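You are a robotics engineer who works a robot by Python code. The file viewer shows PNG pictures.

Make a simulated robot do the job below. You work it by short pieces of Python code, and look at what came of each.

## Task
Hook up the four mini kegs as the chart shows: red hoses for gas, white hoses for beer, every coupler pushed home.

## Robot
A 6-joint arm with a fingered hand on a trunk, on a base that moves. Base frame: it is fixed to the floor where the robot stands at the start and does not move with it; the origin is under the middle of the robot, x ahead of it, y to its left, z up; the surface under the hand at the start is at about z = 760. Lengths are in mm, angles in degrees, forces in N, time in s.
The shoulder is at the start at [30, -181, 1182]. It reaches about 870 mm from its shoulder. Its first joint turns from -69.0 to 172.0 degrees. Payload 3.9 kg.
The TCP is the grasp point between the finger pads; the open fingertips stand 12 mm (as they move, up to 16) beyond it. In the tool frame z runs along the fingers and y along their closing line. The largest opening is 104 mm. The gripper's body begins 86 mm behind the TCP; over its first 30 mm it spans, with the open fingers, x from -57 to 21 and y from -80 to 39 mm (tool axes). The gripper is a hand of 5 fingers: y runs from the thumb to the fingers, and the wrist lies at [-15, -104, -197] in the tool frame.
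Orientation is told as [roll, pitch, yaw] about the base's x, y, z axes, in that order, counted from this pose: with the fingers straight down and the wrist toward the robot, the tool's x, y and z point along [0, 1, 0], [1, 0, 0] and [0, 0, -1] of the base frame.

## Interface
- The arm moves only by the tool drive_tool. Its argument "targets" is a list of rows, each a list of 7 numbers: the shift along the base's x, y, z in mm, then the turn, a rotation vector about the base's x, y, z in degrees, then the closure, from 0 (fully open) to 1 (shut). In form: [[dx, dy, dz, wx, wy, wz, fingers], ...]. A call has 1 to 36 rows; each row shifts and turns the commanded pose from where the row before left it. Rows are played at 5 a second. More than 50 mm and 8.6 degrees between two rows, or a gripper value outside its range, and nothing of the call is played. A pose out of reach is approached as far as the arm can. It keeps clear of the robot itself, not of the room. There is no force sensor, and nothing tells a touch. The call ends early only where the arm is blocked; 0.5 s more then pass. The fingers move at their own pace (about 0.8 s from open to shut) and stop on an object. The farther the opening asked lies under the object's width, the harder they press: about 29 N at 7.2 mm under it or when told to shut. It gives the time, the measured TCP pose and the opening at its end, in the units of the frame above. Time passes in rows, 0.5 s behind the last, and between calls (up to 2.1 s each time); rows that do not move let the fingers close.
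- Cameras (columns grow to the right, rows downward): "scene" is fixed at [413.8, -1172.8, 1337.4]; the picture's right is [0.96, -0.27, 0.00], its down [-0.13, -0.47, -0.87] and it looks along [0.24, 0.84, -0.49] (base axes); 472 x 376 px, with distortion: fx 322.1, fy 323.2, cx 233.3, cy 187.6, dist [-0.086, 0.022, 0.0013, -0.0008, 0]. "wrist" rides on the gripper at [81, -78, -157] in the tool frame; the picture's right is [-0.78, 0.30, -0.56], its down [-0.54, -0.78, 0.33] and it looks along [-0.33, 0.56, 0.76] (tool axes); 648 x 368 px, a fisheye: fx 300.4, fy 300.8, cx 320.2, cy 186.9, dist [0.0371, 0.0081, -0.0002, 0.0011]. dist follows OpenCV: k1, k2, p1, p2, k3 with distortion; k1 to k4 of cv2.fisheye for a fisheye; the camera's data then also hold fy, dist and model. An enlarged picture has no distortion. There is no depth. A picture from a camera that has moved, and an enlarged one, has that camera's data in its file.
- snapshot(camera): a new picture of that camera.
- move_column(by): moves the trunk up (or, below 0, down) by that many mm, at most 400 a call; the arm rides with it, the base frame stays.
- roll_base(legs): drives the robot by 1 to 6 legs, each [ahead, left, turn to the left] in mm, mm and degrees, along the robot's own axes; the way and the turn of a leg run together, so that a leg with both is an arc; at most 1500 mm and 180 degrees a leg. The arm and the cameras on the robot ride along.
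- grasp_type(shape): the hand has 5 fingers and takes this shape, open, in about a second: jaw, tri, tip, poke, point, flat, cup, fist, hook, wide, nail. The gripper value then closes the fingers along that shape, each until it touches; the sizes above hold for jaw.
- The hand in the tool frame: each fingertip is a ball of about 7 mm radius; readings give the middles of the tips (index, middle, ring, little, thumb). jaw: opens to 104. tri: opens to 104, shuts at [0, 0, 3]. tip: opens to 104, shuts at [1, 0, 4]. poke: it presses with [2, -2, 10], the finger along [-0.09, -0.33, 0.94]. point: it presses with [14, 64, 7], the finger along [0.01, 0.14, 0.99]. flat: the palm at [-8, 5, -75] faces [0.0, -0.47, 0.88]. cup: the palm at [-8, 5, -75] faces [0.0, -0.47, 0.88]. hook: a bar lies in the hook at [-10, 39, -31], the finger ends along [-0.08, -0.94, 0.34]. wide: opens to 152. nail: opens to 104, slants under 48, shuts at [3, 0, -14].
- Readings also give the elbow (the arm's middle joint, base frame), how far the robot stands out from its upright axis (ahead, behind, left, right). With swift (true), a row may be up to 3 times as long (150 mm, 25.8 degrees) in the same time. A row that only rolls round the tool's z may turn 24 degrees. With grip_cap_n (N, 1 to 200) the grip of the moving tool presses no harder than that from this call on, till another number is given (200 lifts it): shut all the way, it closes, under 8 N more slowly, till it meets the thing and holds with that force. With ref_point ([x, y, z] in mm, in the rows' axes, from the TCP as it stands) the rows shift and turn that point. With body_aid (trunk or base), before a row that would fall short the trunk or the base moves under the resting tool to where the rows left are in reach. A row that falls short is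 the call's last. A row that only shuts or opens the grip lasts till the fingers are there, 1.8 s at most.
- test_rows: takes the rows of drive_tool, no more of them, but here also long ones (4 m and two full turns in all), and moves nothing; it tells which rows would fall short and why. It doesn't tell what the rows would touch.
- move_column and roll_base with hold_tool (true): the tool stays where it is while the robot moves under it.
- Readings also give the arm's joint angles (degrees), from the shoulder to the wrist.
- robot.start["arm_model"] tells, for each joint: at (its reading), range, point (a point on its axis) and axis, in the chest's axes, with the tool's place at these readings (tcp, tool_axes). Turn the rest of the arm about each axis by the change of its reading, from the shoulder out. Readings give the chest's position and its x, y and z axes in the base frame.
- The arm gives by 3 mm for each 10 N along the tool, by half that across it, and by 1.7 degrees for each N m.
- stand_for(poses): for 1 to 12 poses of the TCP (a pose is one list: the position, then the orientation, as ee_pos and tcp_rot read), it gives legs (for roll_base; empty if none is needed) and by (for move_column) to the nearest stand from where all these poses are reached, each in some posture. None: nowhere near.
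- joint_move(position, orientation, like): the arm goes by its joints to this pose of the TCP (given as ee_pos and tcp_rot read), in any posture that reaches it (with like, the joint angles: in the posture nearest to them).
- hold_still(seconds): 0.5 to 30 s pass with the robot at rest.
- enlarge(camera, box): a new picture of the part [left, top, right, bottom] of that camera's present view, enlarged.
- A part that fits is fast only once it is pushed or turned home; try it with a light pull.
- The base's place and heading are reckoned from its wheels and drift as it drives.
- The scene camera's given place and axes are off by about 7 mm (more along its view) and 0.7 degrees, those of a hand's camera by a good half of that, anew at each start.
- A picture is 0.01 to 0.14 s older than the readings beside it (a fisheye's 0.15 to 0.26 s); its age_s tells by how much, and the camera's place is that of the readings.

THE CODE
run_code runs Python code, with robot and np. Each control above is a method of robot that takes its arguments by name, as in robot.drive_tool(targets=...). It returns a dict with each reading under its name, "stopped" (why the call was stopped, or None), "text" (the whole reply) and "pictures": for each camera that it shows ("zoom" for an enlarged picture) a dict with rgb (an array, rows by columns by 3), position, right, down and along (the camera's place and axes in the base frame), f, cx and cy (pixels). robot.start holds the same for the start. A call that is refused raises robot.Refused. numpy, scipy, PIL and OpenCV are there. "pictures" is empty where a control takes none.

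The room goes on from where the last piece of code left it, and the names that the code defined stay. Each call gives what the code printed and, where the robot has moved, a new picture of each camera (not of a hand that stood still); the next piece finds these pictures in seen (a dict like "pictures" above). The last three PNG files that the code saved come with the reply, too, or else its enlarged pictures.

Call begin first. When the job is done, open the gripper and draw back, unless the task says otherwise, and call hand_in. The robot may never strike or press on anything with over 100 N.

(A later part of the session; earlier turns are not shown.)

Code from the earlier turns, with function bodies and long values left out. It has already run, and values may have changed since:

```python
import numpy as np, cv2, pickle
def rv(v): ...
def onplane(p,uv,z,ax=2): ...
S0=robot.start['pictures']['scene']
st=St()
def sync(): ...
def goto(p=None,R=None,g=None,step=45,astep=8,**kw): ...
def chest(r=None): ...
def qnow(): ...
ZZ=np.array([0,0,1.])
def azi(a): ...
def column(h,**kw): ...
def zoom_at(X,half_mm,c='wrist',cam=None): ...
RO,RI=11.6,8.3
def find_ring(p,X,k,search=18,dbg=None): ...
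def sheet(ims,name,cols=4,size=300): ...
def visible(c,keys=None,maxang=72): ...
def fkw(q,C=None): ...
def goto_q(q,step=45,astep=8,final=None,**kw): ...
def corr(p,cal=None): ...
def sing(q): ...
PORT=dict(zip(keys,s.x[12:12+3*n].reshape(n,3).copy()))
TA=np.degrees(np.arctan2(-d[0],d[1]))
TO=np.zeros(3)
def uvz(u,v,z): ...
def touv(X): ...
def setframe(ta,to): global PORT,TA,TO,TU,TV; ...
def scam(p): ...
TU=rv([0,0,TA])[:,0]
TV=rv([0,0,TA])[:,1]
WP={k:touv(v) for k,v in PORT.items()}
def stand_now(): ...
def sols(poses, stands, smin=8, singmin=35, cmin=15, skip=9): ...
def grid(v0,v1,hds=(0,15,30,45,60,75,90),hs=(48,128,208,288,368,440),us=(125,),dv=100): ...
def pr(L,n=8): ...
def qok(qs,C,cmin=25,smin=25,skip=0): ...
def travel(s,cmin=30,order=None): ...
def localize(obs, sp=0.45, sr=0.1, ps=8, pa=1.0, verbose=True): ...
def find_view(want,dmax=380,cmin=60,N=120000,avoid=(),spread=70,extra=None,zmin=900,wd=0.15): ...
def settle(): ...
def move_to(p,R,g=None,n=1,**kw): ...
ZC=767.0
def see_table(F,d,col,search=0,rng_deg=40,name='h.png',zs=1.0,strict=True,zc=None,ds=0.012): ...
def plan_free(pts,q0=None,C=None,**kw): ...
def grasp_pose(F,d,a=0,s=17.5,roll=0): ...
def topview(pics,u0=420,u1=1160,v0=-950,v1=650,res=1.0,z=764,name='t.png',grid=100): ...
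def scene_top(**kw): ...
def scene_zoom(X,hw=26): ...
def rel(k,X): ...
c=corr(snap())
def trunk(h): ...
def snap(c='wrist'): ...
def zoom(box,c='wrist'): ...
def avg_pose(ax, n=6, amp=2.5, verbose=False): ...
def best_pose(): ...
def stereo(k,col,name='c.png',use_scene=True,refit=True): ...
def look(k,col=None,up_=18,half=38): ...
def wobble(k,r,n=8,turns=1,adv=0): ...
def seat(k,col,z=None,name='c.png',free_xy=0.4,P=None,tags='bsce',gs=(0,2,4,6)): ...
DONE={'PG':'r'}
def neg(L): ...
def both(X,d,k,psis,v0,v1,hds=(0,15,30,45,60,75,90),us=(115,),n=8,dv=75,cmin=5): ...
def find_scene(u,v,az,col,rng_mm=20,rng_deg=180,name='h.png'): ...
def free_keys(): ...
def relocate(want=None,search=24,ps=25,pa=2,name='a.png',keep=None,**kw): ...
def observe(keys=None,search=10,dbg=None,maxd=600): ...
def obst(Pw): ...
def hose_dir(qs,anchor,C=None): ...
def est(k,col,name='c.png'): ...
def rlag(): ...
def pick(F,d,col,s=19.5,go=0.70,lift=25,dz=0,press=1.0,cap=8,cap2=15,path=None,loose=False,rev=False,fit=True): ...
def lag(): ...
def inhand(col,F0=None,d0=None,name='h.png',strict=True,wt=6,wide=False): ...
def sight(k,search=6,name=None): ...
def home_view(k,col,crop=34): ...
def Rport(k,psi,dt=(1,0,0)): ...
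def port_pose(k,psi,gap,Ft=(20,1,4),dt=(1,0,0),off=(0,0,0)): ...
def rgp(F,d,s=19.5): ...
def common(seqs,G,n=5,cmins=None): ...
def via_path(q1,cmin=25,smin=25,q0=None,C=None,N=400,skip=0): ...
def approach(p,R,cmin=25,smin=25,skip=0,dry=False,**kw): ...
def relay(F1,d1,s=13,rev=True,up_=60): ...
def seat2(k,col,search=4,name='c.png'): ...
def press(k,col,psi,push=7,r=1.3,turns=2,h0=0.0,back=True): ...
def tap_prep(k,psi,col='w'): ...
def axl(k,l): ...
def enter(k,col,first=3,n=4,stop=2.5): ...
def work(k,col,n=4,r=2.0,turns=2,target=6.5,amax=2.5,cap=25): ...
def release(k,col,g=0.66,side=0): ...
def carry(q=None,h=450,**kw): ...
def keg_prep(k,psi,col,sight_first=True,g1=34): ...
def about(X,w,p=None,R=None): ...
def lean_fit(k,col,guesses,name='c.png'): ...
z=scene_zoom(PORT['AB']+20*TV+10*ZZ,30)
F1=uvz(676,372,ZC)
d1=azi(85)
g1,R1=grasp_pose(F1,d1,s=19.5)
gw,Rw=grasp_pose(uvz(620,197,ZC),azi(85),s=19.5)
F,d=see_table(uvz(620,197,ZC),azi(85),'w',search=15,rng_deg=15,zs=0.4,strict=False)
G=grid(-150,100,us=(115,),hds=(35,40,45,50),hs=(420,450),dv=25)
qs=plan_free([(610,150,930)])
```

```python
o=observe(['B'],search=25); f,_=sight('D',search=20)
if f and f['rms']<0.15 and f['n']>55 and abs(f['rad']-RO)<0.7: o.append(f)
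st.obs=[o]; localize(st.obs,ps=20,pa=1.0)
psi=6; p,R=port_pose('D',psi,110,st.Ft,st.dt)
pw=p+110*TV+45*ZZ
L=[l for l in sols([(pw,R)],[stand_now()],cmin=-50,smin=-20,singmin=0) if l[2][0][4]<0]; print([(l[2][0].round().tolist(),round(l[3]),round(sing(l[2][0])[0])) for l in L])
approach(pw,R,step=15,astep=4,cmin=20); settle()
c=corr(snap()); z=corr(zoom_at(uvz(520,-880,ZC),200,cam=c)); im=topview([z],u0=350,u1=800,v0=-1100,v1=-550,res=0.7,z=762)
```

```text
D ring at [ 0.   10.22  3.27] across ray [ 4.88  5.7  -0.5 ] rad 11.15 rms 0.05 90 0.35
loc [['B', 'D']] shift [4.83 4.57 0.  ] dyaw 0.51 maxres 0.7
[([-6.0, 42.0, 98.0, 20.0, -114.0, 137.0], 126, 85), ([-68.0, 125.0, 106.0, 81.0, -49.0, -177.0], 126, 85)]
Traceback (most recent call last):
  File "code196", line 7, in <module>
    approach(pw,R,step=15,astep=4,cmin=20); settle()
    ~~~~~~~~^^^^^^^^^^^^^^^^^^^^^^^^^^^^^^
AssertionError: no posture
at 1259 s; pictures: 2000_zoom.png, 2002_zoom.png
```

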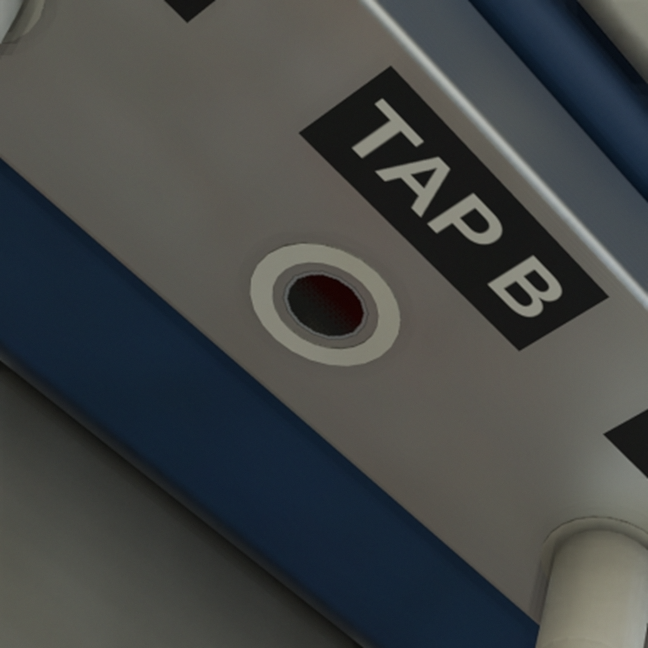

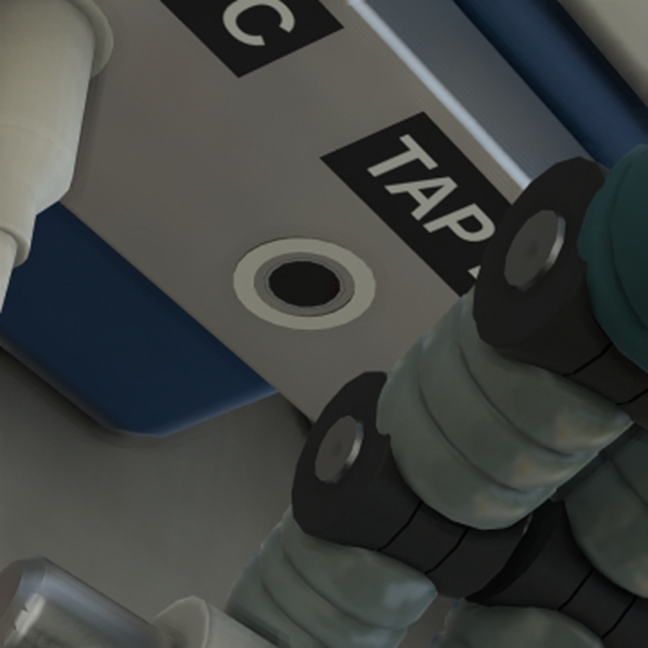

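```python
q=np.array([-8,42,98,20,-103,133.]); P,Rr=fkw(q); print(touv(P),Rr.T@np.array([TU,TV,ZZ]).T,qok([qnow(),q],chest()),qnow())
sync(); goto_q(q,step=15,astep=4); settle()
c=corr(snap()); z=corr(zoom_at(uvz(520,-880,ZC),200,cam=c)); im=topview([z],u0=350,u1=800,v0=-1100,v1=-550,res=0.7,z=762)
```

```text
[ 693.44 -147.06  876.51] [[ 0.99  0.11  0.07]
 [ 0.12 -0.97 -0.19]
 [ 0.05  0.2  -0.98]] (np.float64(65.2313624096797), np.float64(58.23565351512831), np.float64(182.85307345614848)) [-37.8  48.2 119.4 -15.  -82.9  82.3]
at 1264 s; pictures: scene, wrist, t.png
```

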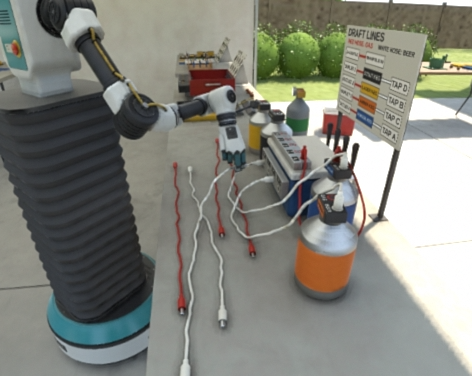

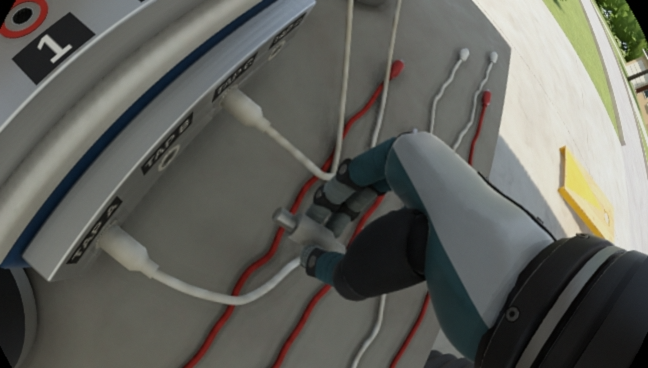

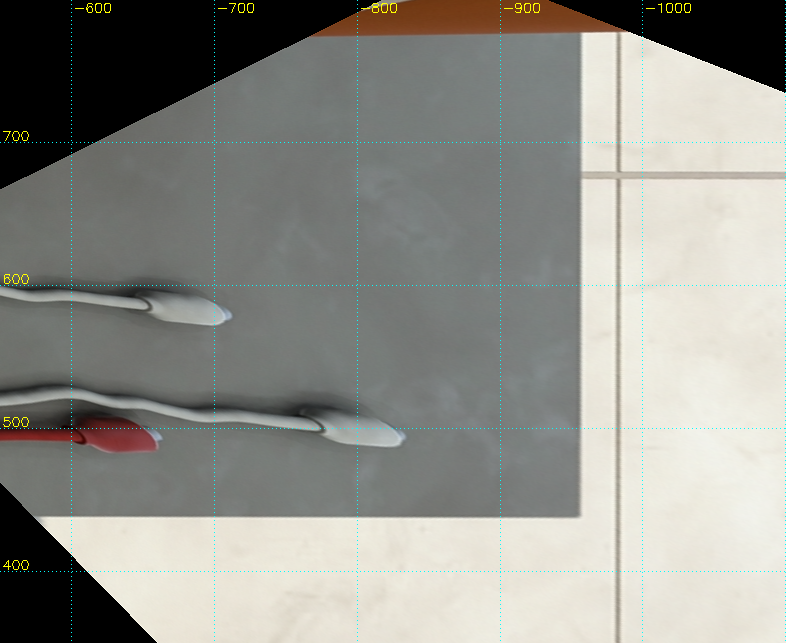

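```python
o=[f for f in [sight('B')[0]] if f and f['rms']<0.15 and f['n']>70]+observe(['M1','M2','IN'],search=8)
if o: st.obs=st.obs+[o]; localize(st.obs,ps=8,pa=.7)
p,R=port_pose('D',psi,100,st.Ft,st.dt)
approach(p+30*ZZ,R,step=15,astep=4,cmin=20)
move_to(p+8*ZZ,R,step=10); settle()
o=observe(['M1','M2','M3'],search=8)
if o: st.obs=st.obs+[o]; localize(st.obs,ps=8,pa=.7)
F,d=tap_prep('D',psi)
```

```text
B ring at [ 0.   -0.4  -0.96] across ray [-0.22 -0.2  -0.01] rad 11.47 rms 0.05 90 0.47
loc [['B', 'D'], ['B']] shift [-0.17 -0.06  0.  ] dyaw 0.03 maxres 0.7
D ring at [-0.   -0.14 -1.69] across ray [-0.34  0.38 -0.21] rad 11.6 rms 0.05 90 0.5
loc [['B', 'D'], ['B'], ['D']] shift [-0.1   0.18  0.  ] dyaw -0.02 maxres 0.8
inhand F [20.12  2.57  4.08] tip [33.62  2.84  3.81] tilt -1.1 yaw 1.1 (91, 69, 0.032) gap 13.4
inhand F [20.52  2.16  3.92] tip [34.    2.33  3.29] tilt -2.7 yaw 0.7 (92, 74, 0.026) gap 13.1
scene fit (25, 14, 0.123) views 81 depth change -0.3 scene lateral -0.32
  tip [-37.42   0.36   1.76] face [-50.62   0.31   1.51] axis off [-0.   -1.09  0.24] Ft [20.63  2.01  3.63] dt [ 1.    0.02 -0.04]
inhand F [20.36  2.2   4.07] tip [33.84  2.27  3.33] tilt -3.2 yaw 0.3 (92, 72, 0.023) gap 13.1
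scene fit (22, 18, 0.051) views 81 depth change -0.1 scene lateral -0.13
  tip [-26.23  -0.06  -0.31] face [-39.43  -0.1   -0.34] axis off [-0.   -0.14  0.22] Ft [20.41  2.14  3.96] dt [ 1.    0.01 -0.04]
model tip [-4.   -0.01 -0.06] scene tip [-4.   -1.01 -1.75] (24, 13, 0.113) lag [-0.78  0.95 -0.66]
at 1283 s; pictures: scene, wrist, c1.png, c.png
```

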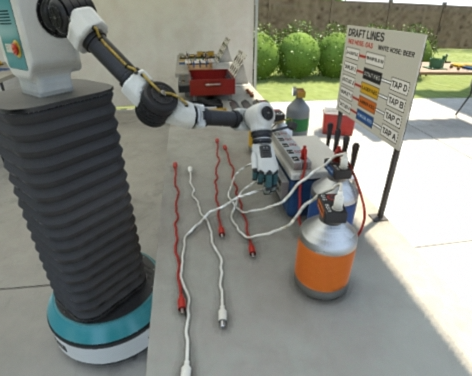

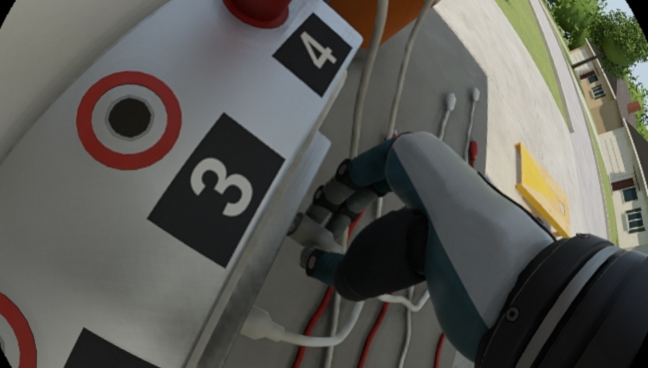

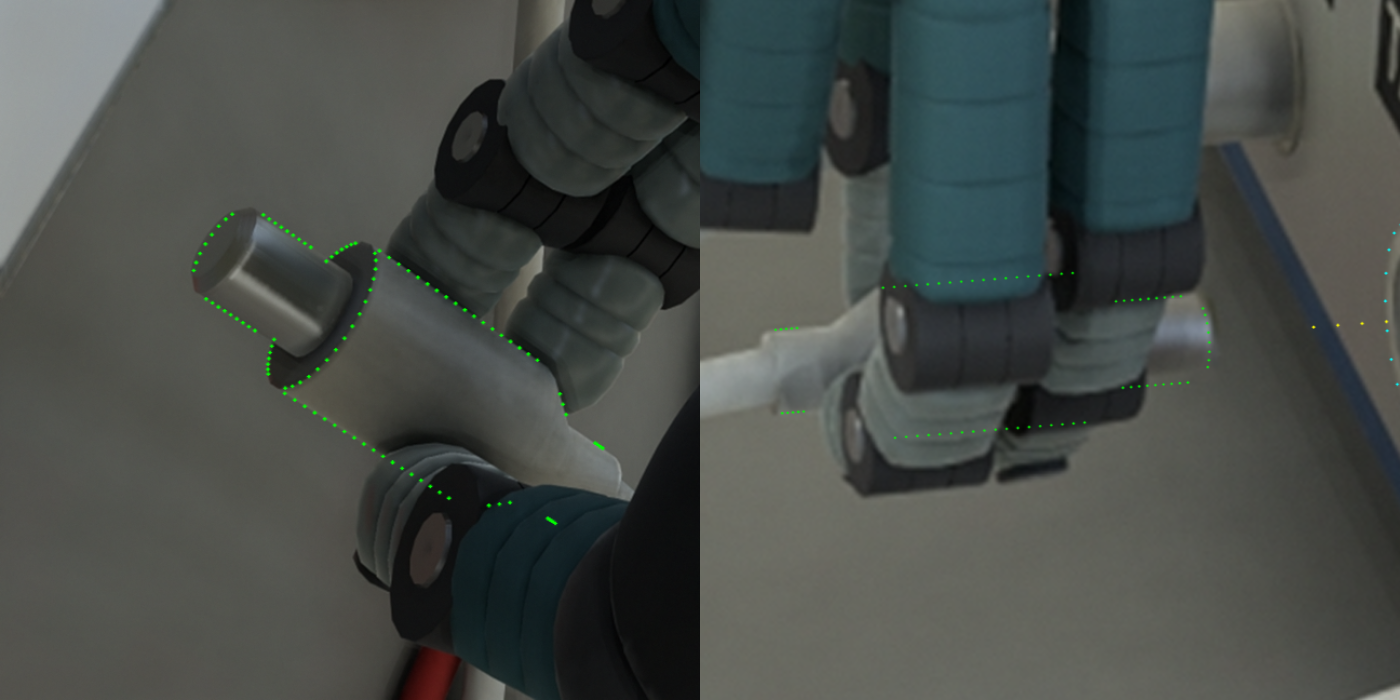

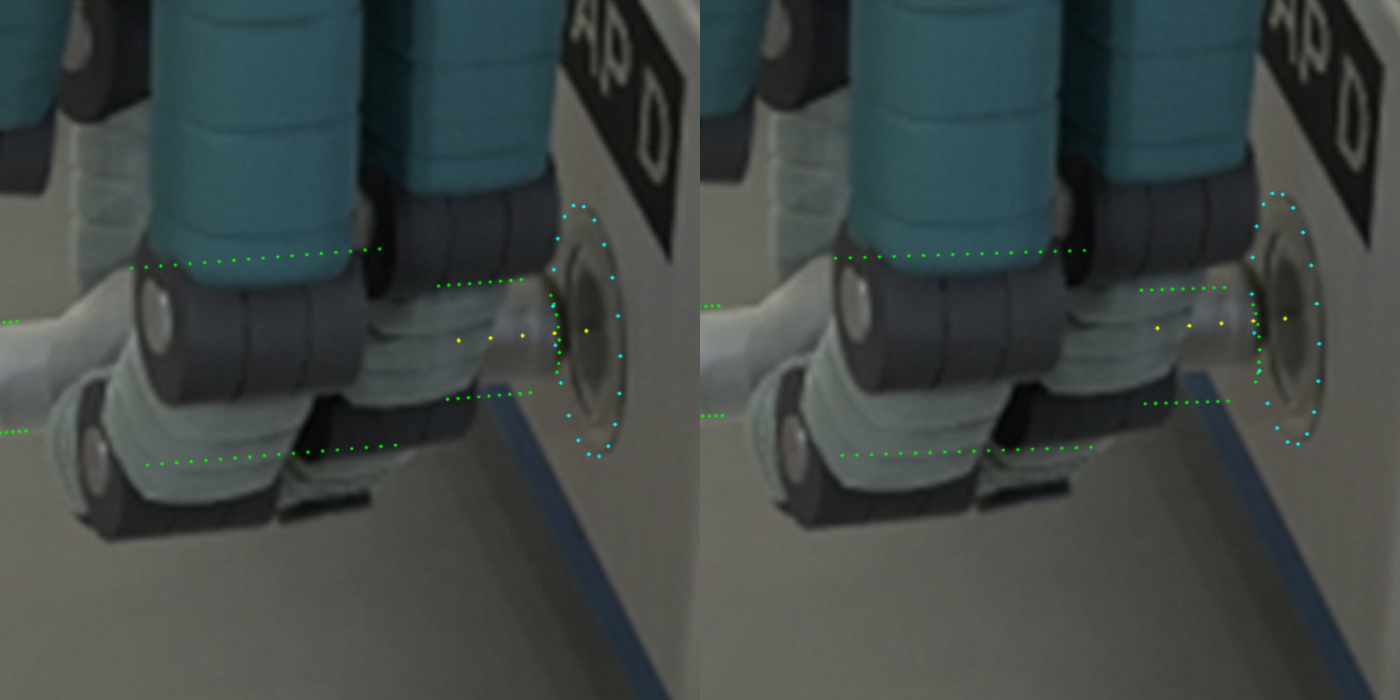

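```python
goto(st.cp-0.4*ZZ)
ims=enter('D','w',first=2.5)
if len(ims)>2: ims=ims[-1:]+work('D','w',n=5,r=1.6,turns=1,target=6)
sheet(ims,'c.png',cols=3,size=450)
```

```text
in 5.0 [-1.06  0.17 -0.4 ] 13.1
in 7.5 [-1.77  0.13  0.12] 13.1
in 10.0 [-2.   -0.99 -0.83] 13.1
in 12.5 [-1.91 -0.61 -0.95] 13.1
adv 2.5 [-3.32 -0.57 -1.56] [-0.16  0.24 -0.27] 10.8
adv 2.5 [-4.05 -1.56 -1.34] [-0.31  0.33 -0.17] 10.7
adv 1.9 [-2.19 -0.65 -0.78] [-0.22  0.15 -0.06] 10.9
adv 2.5 [-4.44 -1.13 -0.35] [-0.32  0.09 -0.18] 10.7
adv 1.6 [-5.02 -1.78  0.01] [-0.3   0.12 -0.34] 10.7
at 1299 s; pictures: scene, wrist, c.png
```

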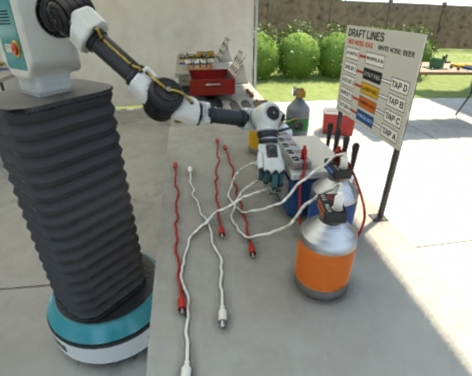

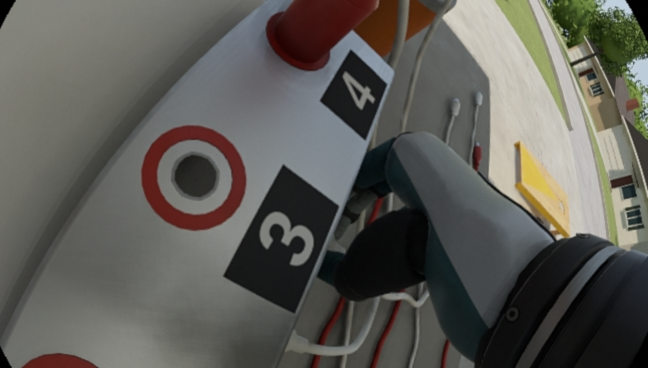

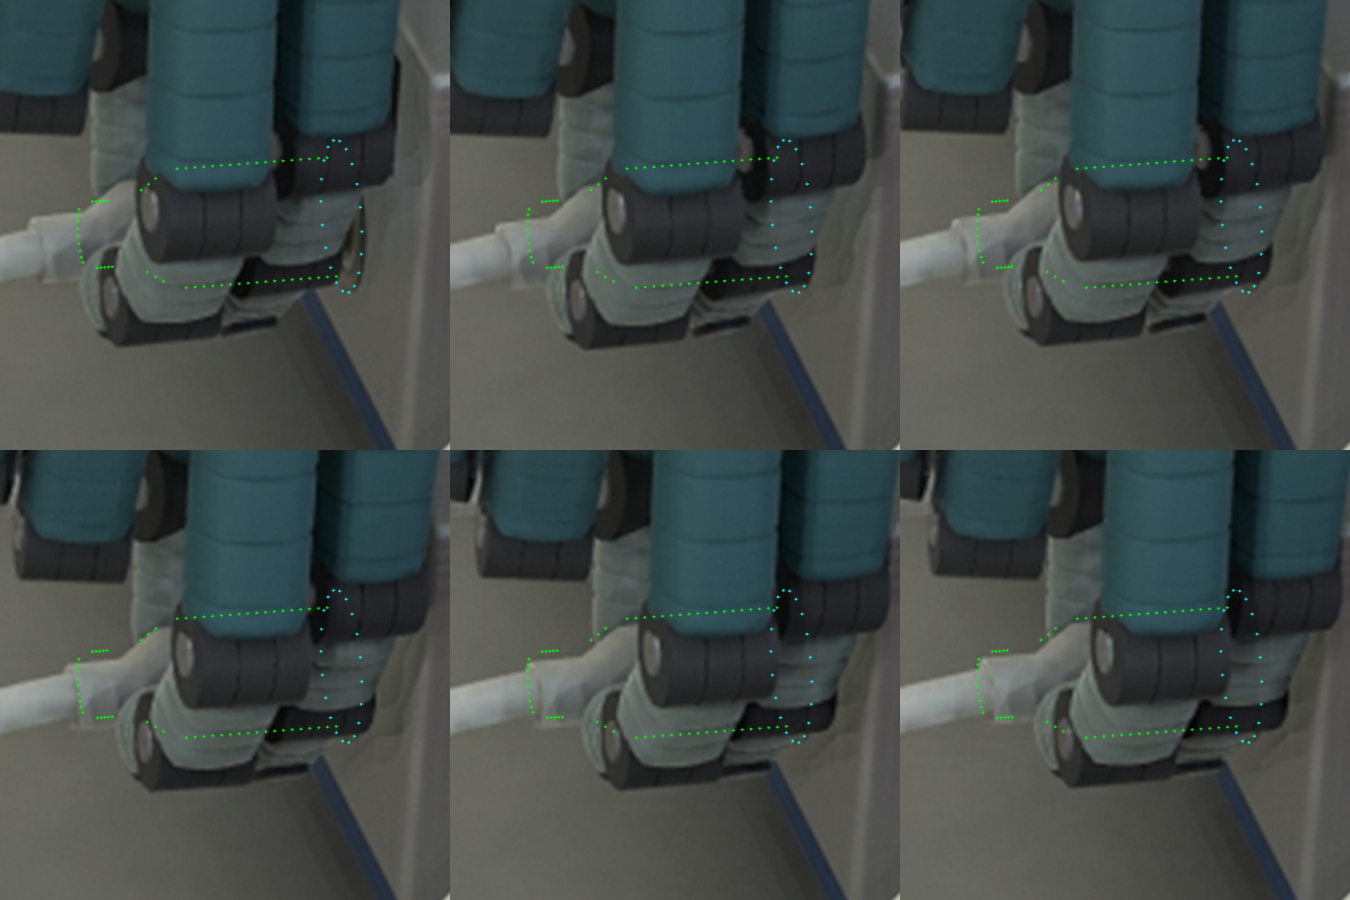

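```python
goto(st.cp+1.0*ZZ-0.8*TV)
ims=work('D','w',n=2,r=2.0,turns=1,target=6.3,cap=None)
release('D','w'); r=seat('D','w'); sheet(ims,'c1.png',cols=2,size=450)
```

```text
adv 1.3 [-6.05 -1.59 -1.03] [-0.07 -0.14 -0.7 ] 10.6
adv 0.3 [-4.75 -1.06 -1.98] [-0.14 -0.16 -0.8 ] 10.5
D face [ 2.58 -0.45 -0.52] lean [-0.   -0.45  0.21] (61, 50, 0.058)
at 1309 s; pictures: scene, wrist, c.png, c1.png
```

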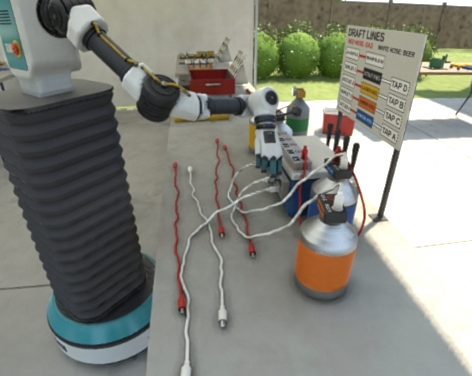

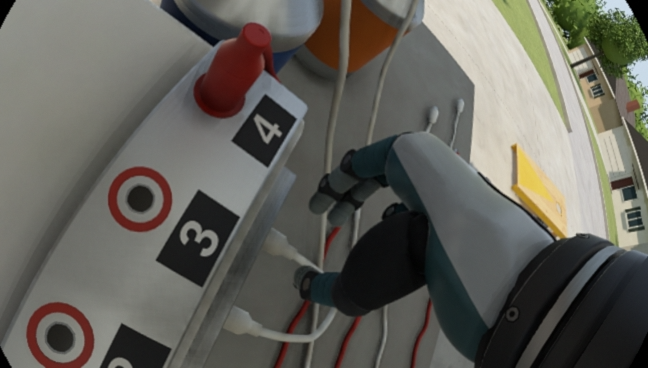

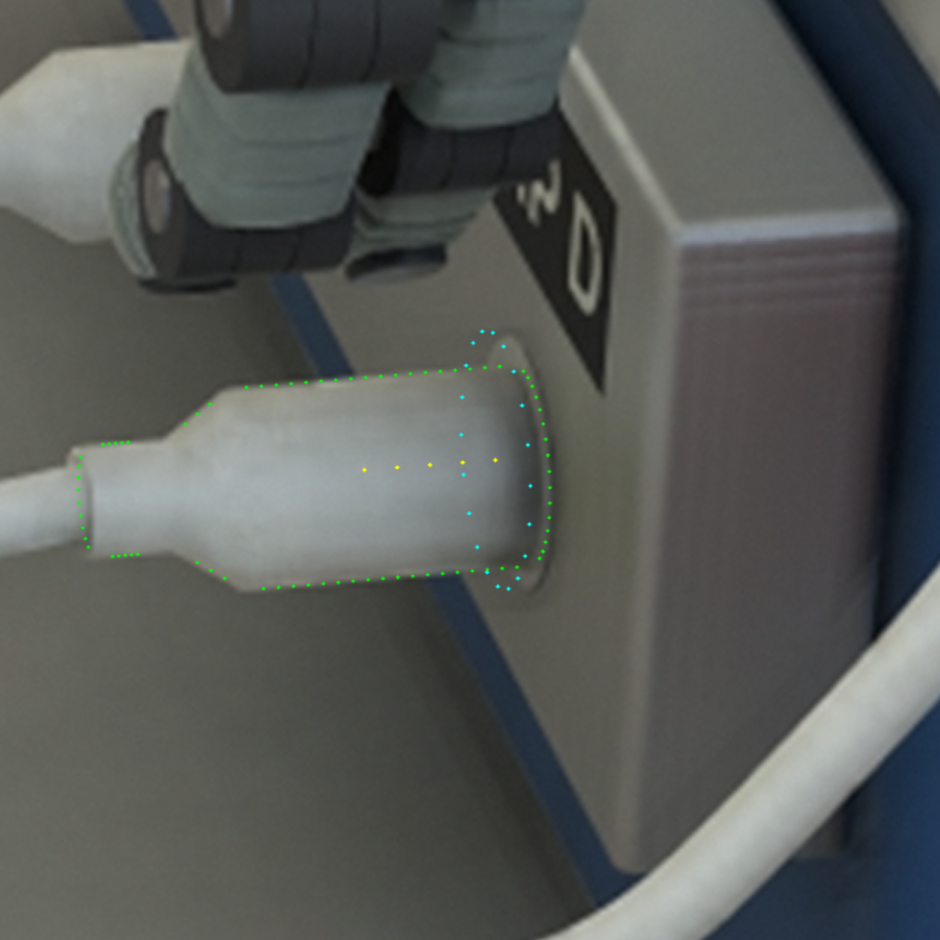

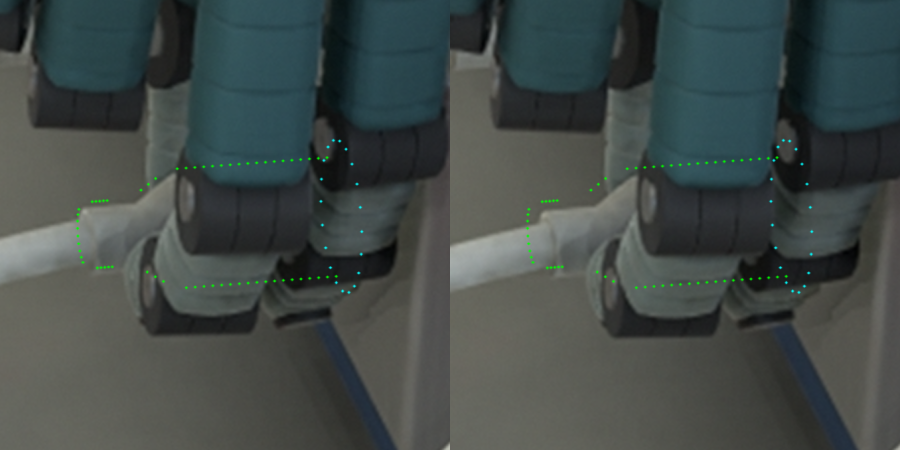

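```python
DONE['D']='w'
goto(st.cp+25*ZZ-25*TU,step=25); carry()
COOL=['IN','M1','M2','M3','M4','A','B','C','D']; WPC0={k:WP[k].copy() for k in COOL}
def scene_rings(keys,search=5):
    out={}
    for k in keys:
        z=scene_zoom(PORT[k],14); f=find_ring(z,PORT[k],k,search=search)
        if f: print(k,rel(k,f['Y']),'rad',round(f['rad'],2),'rms',round(f['rms'],2),f['n']); out[k]=f
    return out
R_=scene_rings(['IN','M1','M2','M3','B','SG','SB','LG','LB'])
relocate(['M1','M3','B','SB'],search=8,keep=[],ps=5,pa=.5)
for f in st.obs[-1]: print(f['k'],rel(f['k'],f['Y']))
```

```text
IN [ 0.31 -0.55  0.  ] rad 11.53 rms 0.07 90
M1 [ 0.65 -0.68  0.  ] rad 11.49 rms 0.06 90
M2 [ 0.98 -0.69  0.  ] rad 11.5 rms 0.05 90
M3 [ 1.31 -0.7   0.  ] rad 11.49 rms 0.04 77
B [-0.  -4.1  1.5] rad 11.69 rms 0.22 88
SG [ 0.11 -0.1   0.  ] rad 12.4 rms 0.18 88
SB [ 0.09 -0.15  0.  ] rad 11.88 rms 0.15 90
LG [-0.08 -0.09  0.  ] rad 12.43 rms 0.25 83
LB [0.1  0.16 0.  ] rad 11.98 rms 0.25 90
loc [['SG', 'SB', 'IN', 'M1', 'M2', 'M3', 'B']] shift [-0.86 -0.98  0.  ] dyaw 0.23 maxres 0.8
SG [0.13 0.12 0.  ]
SB [0.01 0.2  0.  ]
IN [-0.08 -0.04  0.  ]
M1 [-0.04  0.04  0.  ]
M2 [-0.01  0.13  0.  ]
M3 [-0.01  0.23  0.  ]
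B [-0.24  0.34  0.65]
at 1317 s; pictures: scene, wrist, a.png
```

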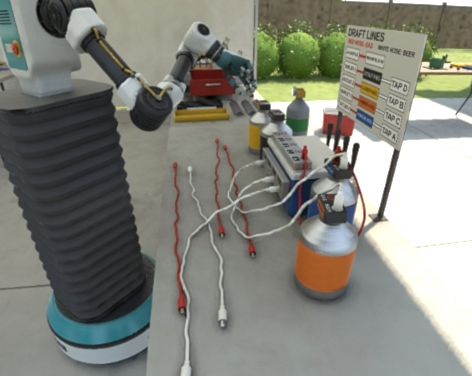

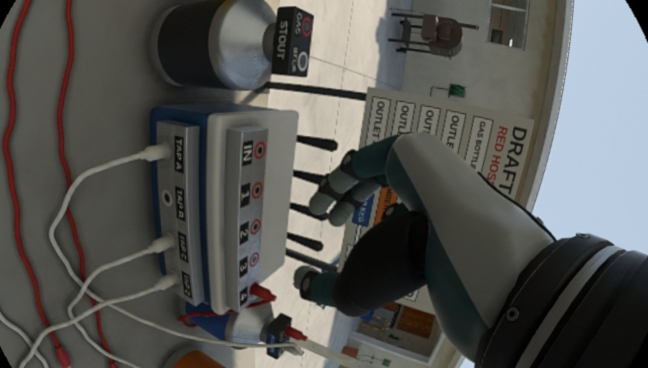

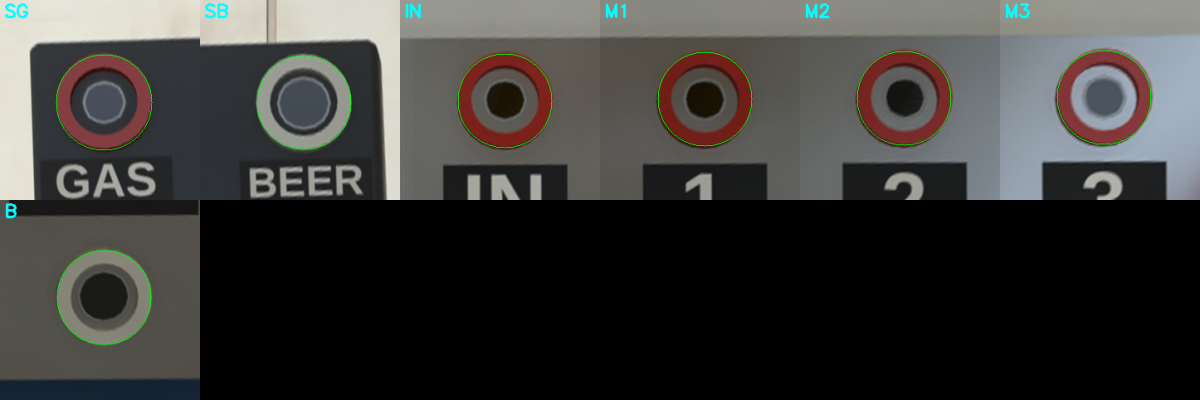

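```python
def move_group(keys,c,deg,dt=(0,0)):
    for k in keys: WP[k]=np.array([*c,0])+rv([0,0,deg])@(WP[k]-[*c,0])+[*dt,0]
    setframe(TA,TO)
move_group(COOL,(880,-12),0.354,(0,-0.1)); localize(st.obs,ps=5,pa=.5)
X=touv(onplane(scam(S0),[186,370],ZC)); print(X)
F=uvz(500,-805,ZC); d=azi(-95); g,Rg=grasp_pose(F,d,s=19.5)
G=grid(-1300,-500,us=(0,60,120),hds=(45,60,75,90),hs=(288,345,400,450),dv=75)
pr(neg(sols([(g+[0,0,100],Rg),(g,Rg)],G,cmin=0)),8)
G=grid(-400,400,us=(115,),hds=(15,30,45,60,75),hs=(168,208,248,288),dv=75)
for psi in (-15,0,10): pr(neg(sols([port_pose('SB',psi,gp) for gp in (0,60,130)],G,cmin=0)),3); print()
```

```text
loc [['SG', 'SB', 'IN', 'M1', 'M2', 'M3', 'B']] shift [-0.04  0.07  0.  ] dyaw -0.18 maxres 0.7
[ 508.72 -773.55  767.  ]
33 (120, -1075, 90, 450) [-14.  58. 101.  93. -75. -84.] [ -5.  39.  81.  78. -81. -97.] 42
31 (60, -1075, 90, 450) [-11.  60.  89.  98. -78. -93.] [   1.   43.   68.   81.  -84. -107.] 42
29 (120, -925, 75, 450) [-23.  59. 113.  91. -76. -88.] [ -14.   37.   95.   73.  -86. -102.] 42
27 (60, -925, 75, 450) [-19.  61. 102.  96. -80. -97.] [  -8.   41.   83.   77.  -88. -110.] 42
25 (120, -1150, 90, 345) [  4.  60. 102.  96. -87. -73.] [  6.  45.  89.  82. -90. -84.] 42
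24 (120, -1150, 90, 400) [  5.  50.  95.  87. -91. -79.] [  9.  37.  77.  74. -90. -93.] 42
24 (0, -1075, 90, 400) [ -10.   70.   82.  109.  -81. -100.] [   4.   51.   63.   88.  -89. -110.] 42
24 (120, -1150, 90, 450) [  6.  43.  87.  80. -91. -85.] [  13.   32.   64.   68.  -88. -102.] 42
45 (115, -325, 75, 168) [ 41.  43.  88. -28. -57. -33.] [ 62.  40.  87. -20. -64. -54.] 25
44 (115, -325, 75, 208) [ 36.  40.  82. -35. -51. -27.] [ 53.  39.  85. -24. -60. -48.] 25
41 (115, -325, 75, 248) [ 33.  37.  75. -43. -46. -20.] [ 46.  38.  82. -28. -55. -42.] 25

42 (115, -400, 75, 168) [ 47.  39.  83. -17. -42. -45.] [ 66.  37.  82.  -7. -54. -65.] 31
38 (115, -250, 60, 168) [ 40.  35. 101.  -6. -46. -55.] [ 61.  33. 100.   3. -62. -70.] 2
37 (115, 200, 15, 168) [  45.   34.  106.   56.  -45. -100.] [ 64.  32. 103.  53. -62. -94.] 12

41 (115, 200, 15, 168) [  47.   41.  100.   80.  -46. -114.] [  66.   38.   97.   72.  -61. -104.] 33
39 (115, 200, 15, 208) [  42.   38.   95.   82.  -45. -123.] [  58.   37.   95.   74.  -57. -109.] 33
38 (115, 275, 15, 208) [  41.   50.   88.  102.  -44. -134.] [  57.   49.   89.   90.  -55. -117.] 33
at 1317 s; pictures: none, as the robot has not moved
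```

```python
def reloc1(want,search=30,ps=25,pa=1.5,**kw):
    q=find_view(want,**dict(dict(dmax=520,spread=80,zmin=1000,wd=0.15),**kw)); assert q is not None,'no view'
    sync(); goto_q(q,step=30,astep=6); settle(); dbg=[]; o=observe(free_keys(),search=search,dbg=dbg,maxd=750); sheet(dbg,'a.png',cols=6,size=200); assert o
    st.obs=[o]; localize(st.obs,ps=ps,pa=pa)
carry()
travel((120,-1000,80,450))
reloc1(['AG','M3'],search=32)
F=uvz(505,-790,ZC); d=azi(-92); g,Rg=grasp_pose(F,d,s=19.5); st.g=0.7
approach(g+[0,0,100],Rg,step=30,astep=7,cmin=30); settle()
F,d=see_table(F,d,'w',search=25,rng_deg=25,zs=0.4,strict=False)
```

```text
stand [  105. -1007.    80.   448.] turn_first 95
loc [['M2', 'M3', 'AG']] shift [-10.24 -17.28   0.  ] dyaw -1.48 maxres 1.1
table F [ 507.09 -798.04  768.05] az -97.1 dz -0.0 (108, 101, 0.035) score 0.88
at 1336 s; pictures: scene, wrist, a.png, h.png
```

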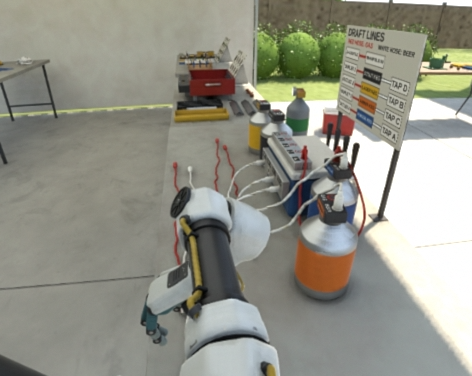

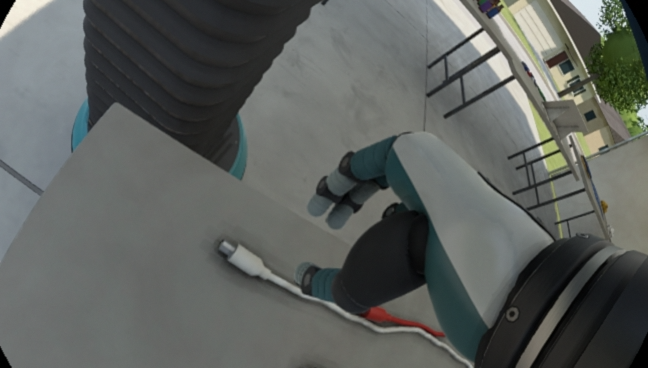

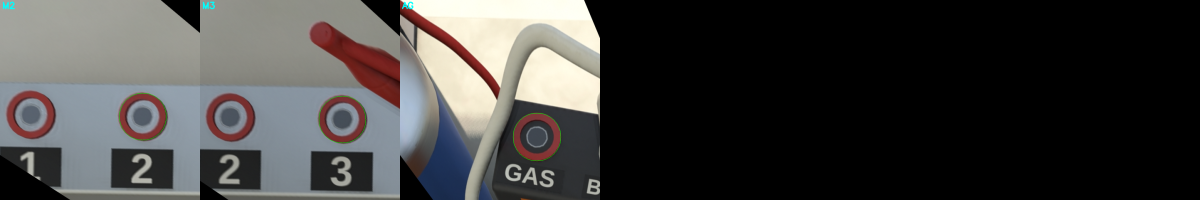

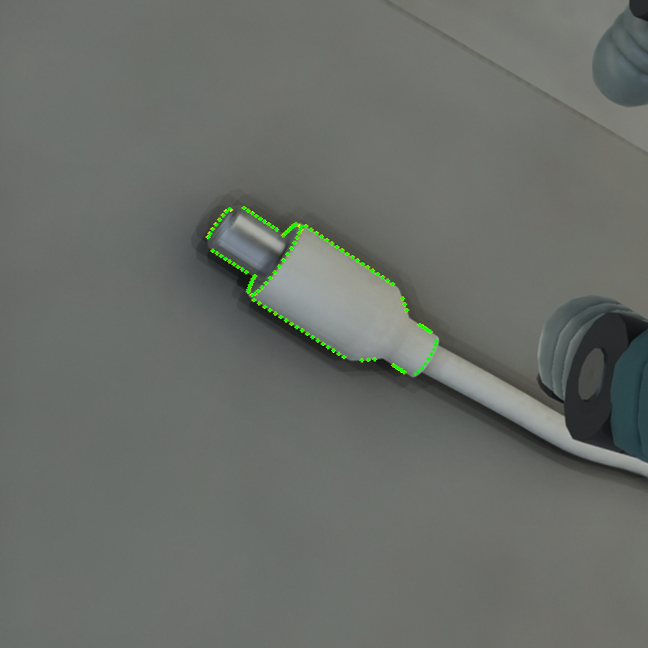

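```python
pick(F,d,'w')
goto(st.cp+40*ZZ+30*TV,step=12); print(qnow(),stand_now())
qs=plan_free([(530,-690,900)])
s0=stand_now()
for psi_ in (0,15,30):
  for P in [(560,-600,1130),(600,-620,1100),(520,-560,1180)]:
    L=neg(sols([(uvz(*P),Rport('SB',psi_,st.dt))],[s0],cmin=0)); print(psi_,P,end=' '); pr(L,1) if L else print('-')
```

```text
table F [ 506.47 -797.81  767.65] az -97.2 dz -0.01 (107, 98, 0.023) score 0.0
down [-0.86 -0.04  0.78]
closed 20.0 [ 0.67  1.1  -0.6 ]
inhand F [20.81  2.44  4.87] tip [34.3   2.27  5.33] tilt 1.9 yaw -0.7 (79, 72, 0.019) gap 17.6
[[8.6, 15.0, 4.2], [-9.2, 14.9, 2.8], [-26.0, -3.3, -65.3], [-37.1, -4.8, -70.4], [0.4, -11.4, 1.0]]
[ -3.3  38.4  96.4  75.  -89.6 -86.7] (np.float64(133.73643052615643), np.float64(-1007.5168980289136), np.float64(81.3609409499643), 448.0)
[  3.  42. 100.  76. -89. -86.] [ 530. -690.  900.] pin [-0.1 -1.  -0.2] [ 88. 109. 209.]
0 (560, -600, 1130) -
0 (600, -620, 1100) 11 (134, -1008, 81, 448) [ -1.   6. 106. -69. -48. -19.] [ -1.   6. 106. -69. -48. -19.] 202
0 (520, -560, 1180) -
15 (560, -600, 1130) -
15 (600, -620, 1100) 20 (134, -1008, 81, 448) [ -9.  15. 113. -55. -38. -21.] [ -9.  15. 113. -55. -38. -21.] 202
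15 (520, -560, 1180) -
30 (560, -600, 1130) 19 (134, -1008, 81, 448) [-10.  14. 123. -32. -32. -45.] [-10.  14. 123. -32. -32. -45.] 210
30 (600, -620, 1100) 17 (134, -1008, 81, 448) [-19.  33. 115. -52. -28.  -6.] [-19.  33. 115. -52. -28.  -6.] 234
30 (520, -560, 1180) -
at 1349 s; pictures: scene, wrist, h.png
```

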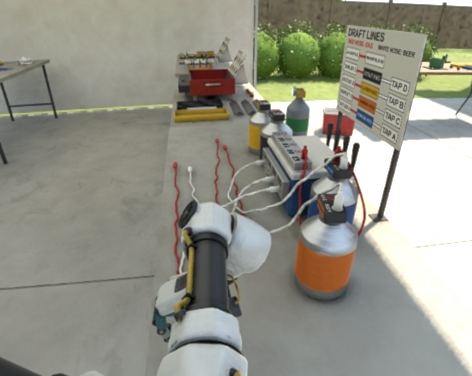

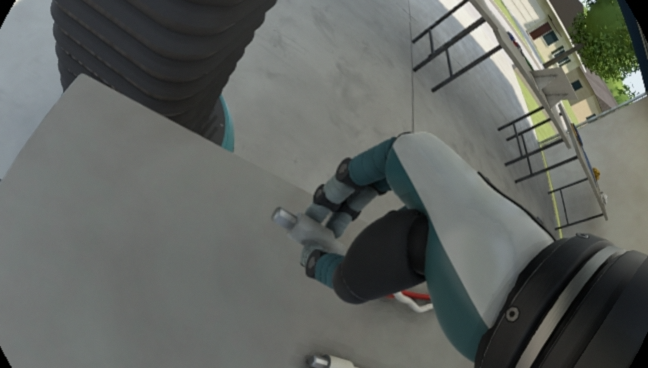

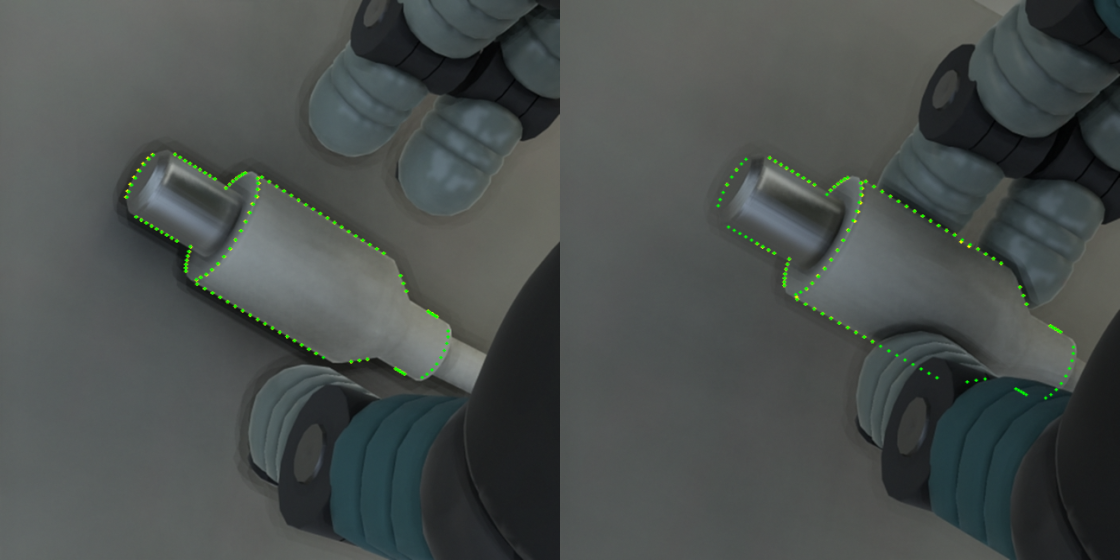

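```python
qc=np.array([-8,14,121,-34,-36,-45.]); print(touv(fkw(qc)[0]),qok([qnow(),qs[0],qc],chest()))
hose_dir([qnow(),qs[0],qc],(650,-330,790))
sync(); goto_q(qs[0],step=15,astep=4); sync(); goto_q(qc,step=20,astep=4)
travel((115,-320,72,448),order='move_first')
print(touv(st.p),st.r['finger_gap']); im=inhand('w',strict=False)
```

```text
[ 573.02 -603.81 1127.53] (np.float64(67.9241333162928), np.float64(70.44565768666179), np.float64(66.26965563150176))
[ 506. -748.  837.] down [0. 0. 1.] anchor [-1.  -0.2  0.1] 445
[ 513. -733.  852.] down [0. 0. 1.] anchor [-1.  -0.2  0.2] 430
[ 519. -718.  868.] down [0.1 0.  1. ] anchor [-0.9 -0.2  0.3] 417
[ 525. -704.  884.] down [0.1 0.1 1. ] anchor [-0.9 -0.2  0.4] 405
[ 530. -690.  900.] down [0.2 0.1 1. ] anchor [-0.9 -0.2  0.4] 395
[ 530. -690.  900.] down [0.2 0.1 1. ] anchor [-0.9 -0.2  0.4] 395
[ 564. -645.  898.] down [0.4 0.3 0.9] anchor [-0.8  0.2  0.6] 343
[ 591. -609.  944.] down [0.7 0.3 0.7] anchor [-0.3  0.6  0.7] 324
[ 597. -594. 1027.] down [0.9 0.2 0.4] anchor [0.3 0.7 0.7] 359
[ 573. -604. 1128.] down [1. 0. 0.] anchor [0.7 0.5 0.5] 441
stand [ 109. -318.   71.  448.] move_first 201
[ 617.74    6.34 1124.1 ] 16.9
inhand F [21.03  3.04  5.3 ] tip [34.52  3.33  5.72] tilt 1.8 yaw 1.2 (87, 80, 0.051) gap 16.9
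at 1363 s; pictures: scene, wrist, h.png
```

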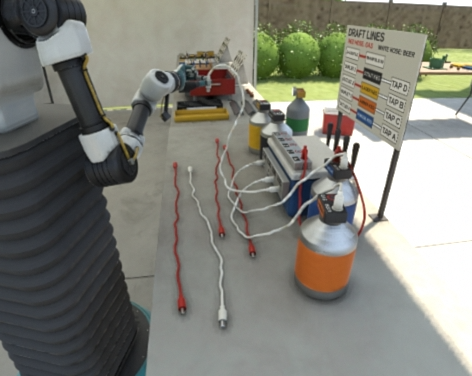

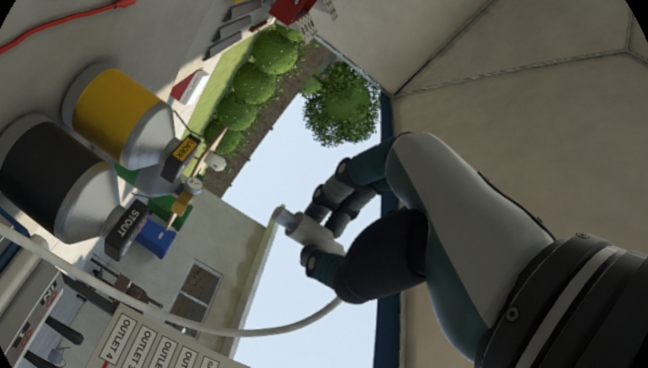

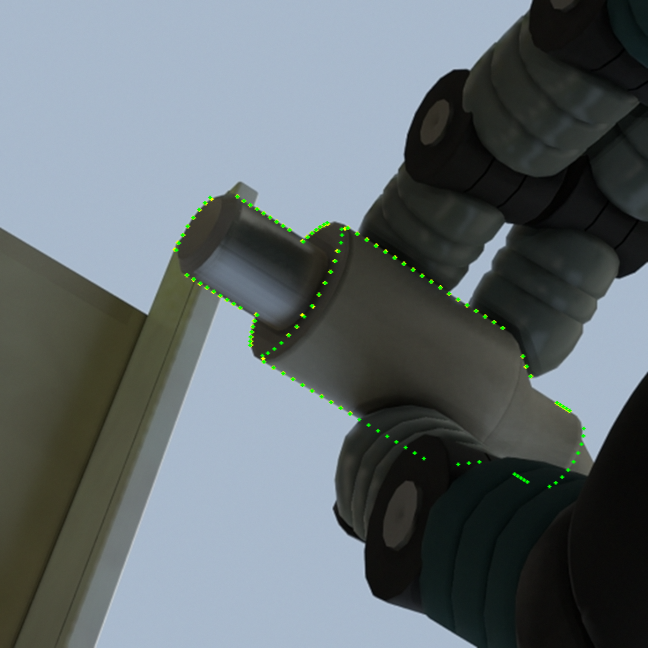

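```python
def reloc_held(want,anchor,maxd=620,search=28,spread=40,keep=None,ps=25,pa=1.5,**kw):
    for i in range(6):
        q=find_view(want,**dict(dict(dmax=420,spread=spread,zmin=1030,wd=0.05),**kw))
        if q is not None and np.linalg.norm(fkw(q)[0]-uvz(*anchor))<maxd: break
        spread+=5
    else: raise RuntimeError('no view')
    print('view',touv(fkw(q)[0]).round(),(q-qnow()).round())
    sync(); goto_q(q,step=20,astep=4); relocate(search=search,keep=keep,ps=ps,pa=pa)
reloc_held(['SB','SG','IN'],(771,-269,842))
```

```text
view [ 729.   -6. 1213.] [ 17.  21.  -5.   9. -26.  48.]
loc [['LG', 'LB', 'SG', 'SB', 'IN']] shift [-1.77  1.53  0.  ] dyaw 0.25 maxres 0.4
at 1367 s; pictures: scene, wrist, a.png
```

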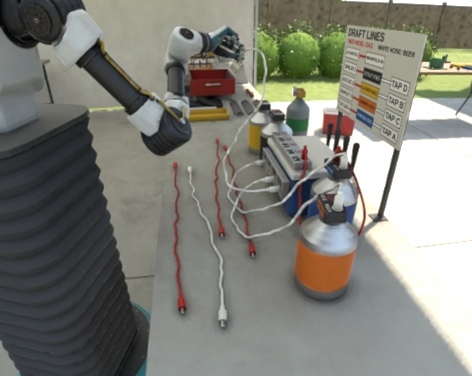

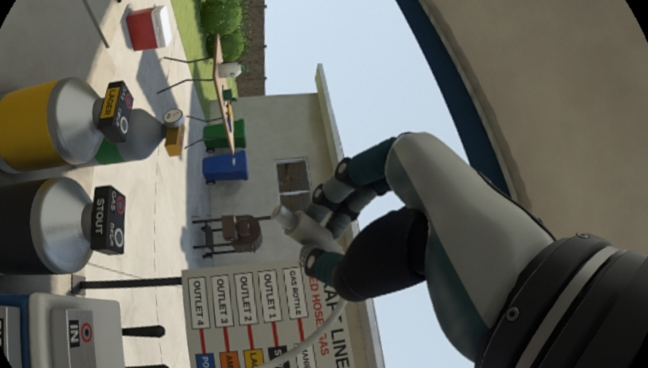

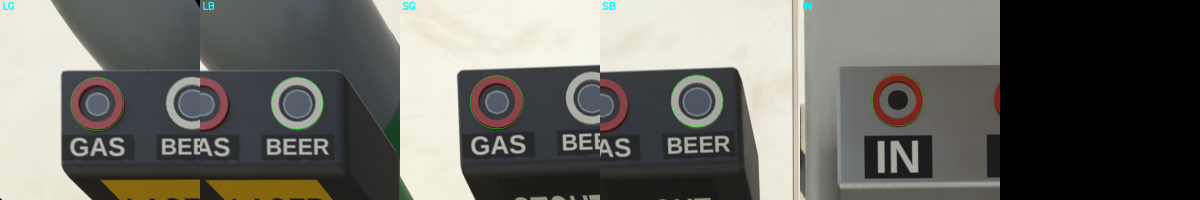

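```python
psi=-10; s0=stand_now()
for h in (208,248,288,345):
    L=neg(sols([port_pose('SB',psi,gp,st.Ft,st.dt) for gp in (0,60,140)],[(*s0[:3],h)],cmin=-5,smin=0,singmin=10)); print(h,end=' '); pr(L,1) if L else print('-')
p,R=port_pose('SB',psi,140,st.Ft,st.dt)
approach(p-130*TU+20*TV,R,step=18,astep=4)
trunk(250)
move_to(p-55*TU,R,step=12); settle(); print(st.r['finger_gap'])
```

```text
208 41 (108, -315, 71, 208) [ 38.  37.  85. -26. -48. -36.] [ 57.  36.  87. -15. -60. -57.] 30
248 39 (108, -315, 71, 248) [ 34.  34.  78. -34. -41. -29.] [ 50.  35.  84. -19. -55. -52.] 30
288 33 (108, -315, 71, 288) [ 31.  32.  70. -43. -36. -20.] [ 44.  34.  81. -24. -50. -46.] 30
345 24 (108, -315, 71, 345) [ 29.  30.  58. -61. -29.  -2.] [ 37.  32.  75. -31. -43. -37.] 30
15.5
at 1377 s; pictures: scene, wrist
```

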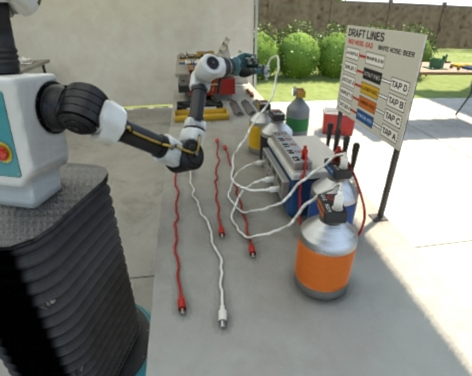

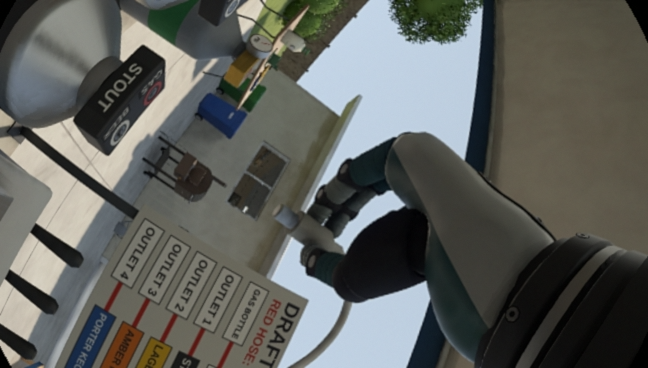

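```python
F,d=keg_prep('SB',psi,'w')
```

```text
SB ring at [2.18 0.67 0.  ] across ray [0.23 0.22 0.74] rad 11.55 rms 0.01 90 0.94
loc [['LG', 'LB', 'SG', 'SB', 'IN'], ['SB']] shift [0.24 0.08 0.  ] dyaw 0.02 maxres 1.1
inhand F [20.1   3.69  4.5 ] tip [33.56  3.94  3.5 ] tilt -4.2 yaw 1.1 (85, 74, 0.03) gap 15.5
inhand F [20.68  3.35  5.02] tip [34.18  3.71  4.88] tilt -0.6 yaw 1.5 (91, 78, 0.038) gap 15.7
scene fit (65, 47, 0.066) views 57 depth change -1.1 scene lateral 0.89
  tip [ 1.28 -0.49 20.46] face [ 0.41 -0.44 33.63] axis off [-0.22 -3.8   0.  ] Ft [21.05  2.87  4.08] dt [ 1.    0.03 -0.01]
inhand F [19.96  3.8   5.78] tip [33.45  4.38  5.83] tilt 0.2 yaw 2.5 (86, 69, 0.037) gap 15.8
scene fit (65, 50, 0.061) views 56 depth change -2.5 scene lateral 1.96
  tip [-0.31 -0.   11.29] face [-0.28 -0.11 24.49] axis off [0.48 0.15 0.  ] Ft [20.78  2.71  3.68] dt [ 1.    0.03 -0.01]
model tip [-0.06 -0.    2.8 ] scene tip [-0.51  0.29  3.29] (65, 52, 0.081) lag [-0.4  -0.72  0.3 ]
at 1389 s; pictures: scene, wrist, c1.png, c.png
```

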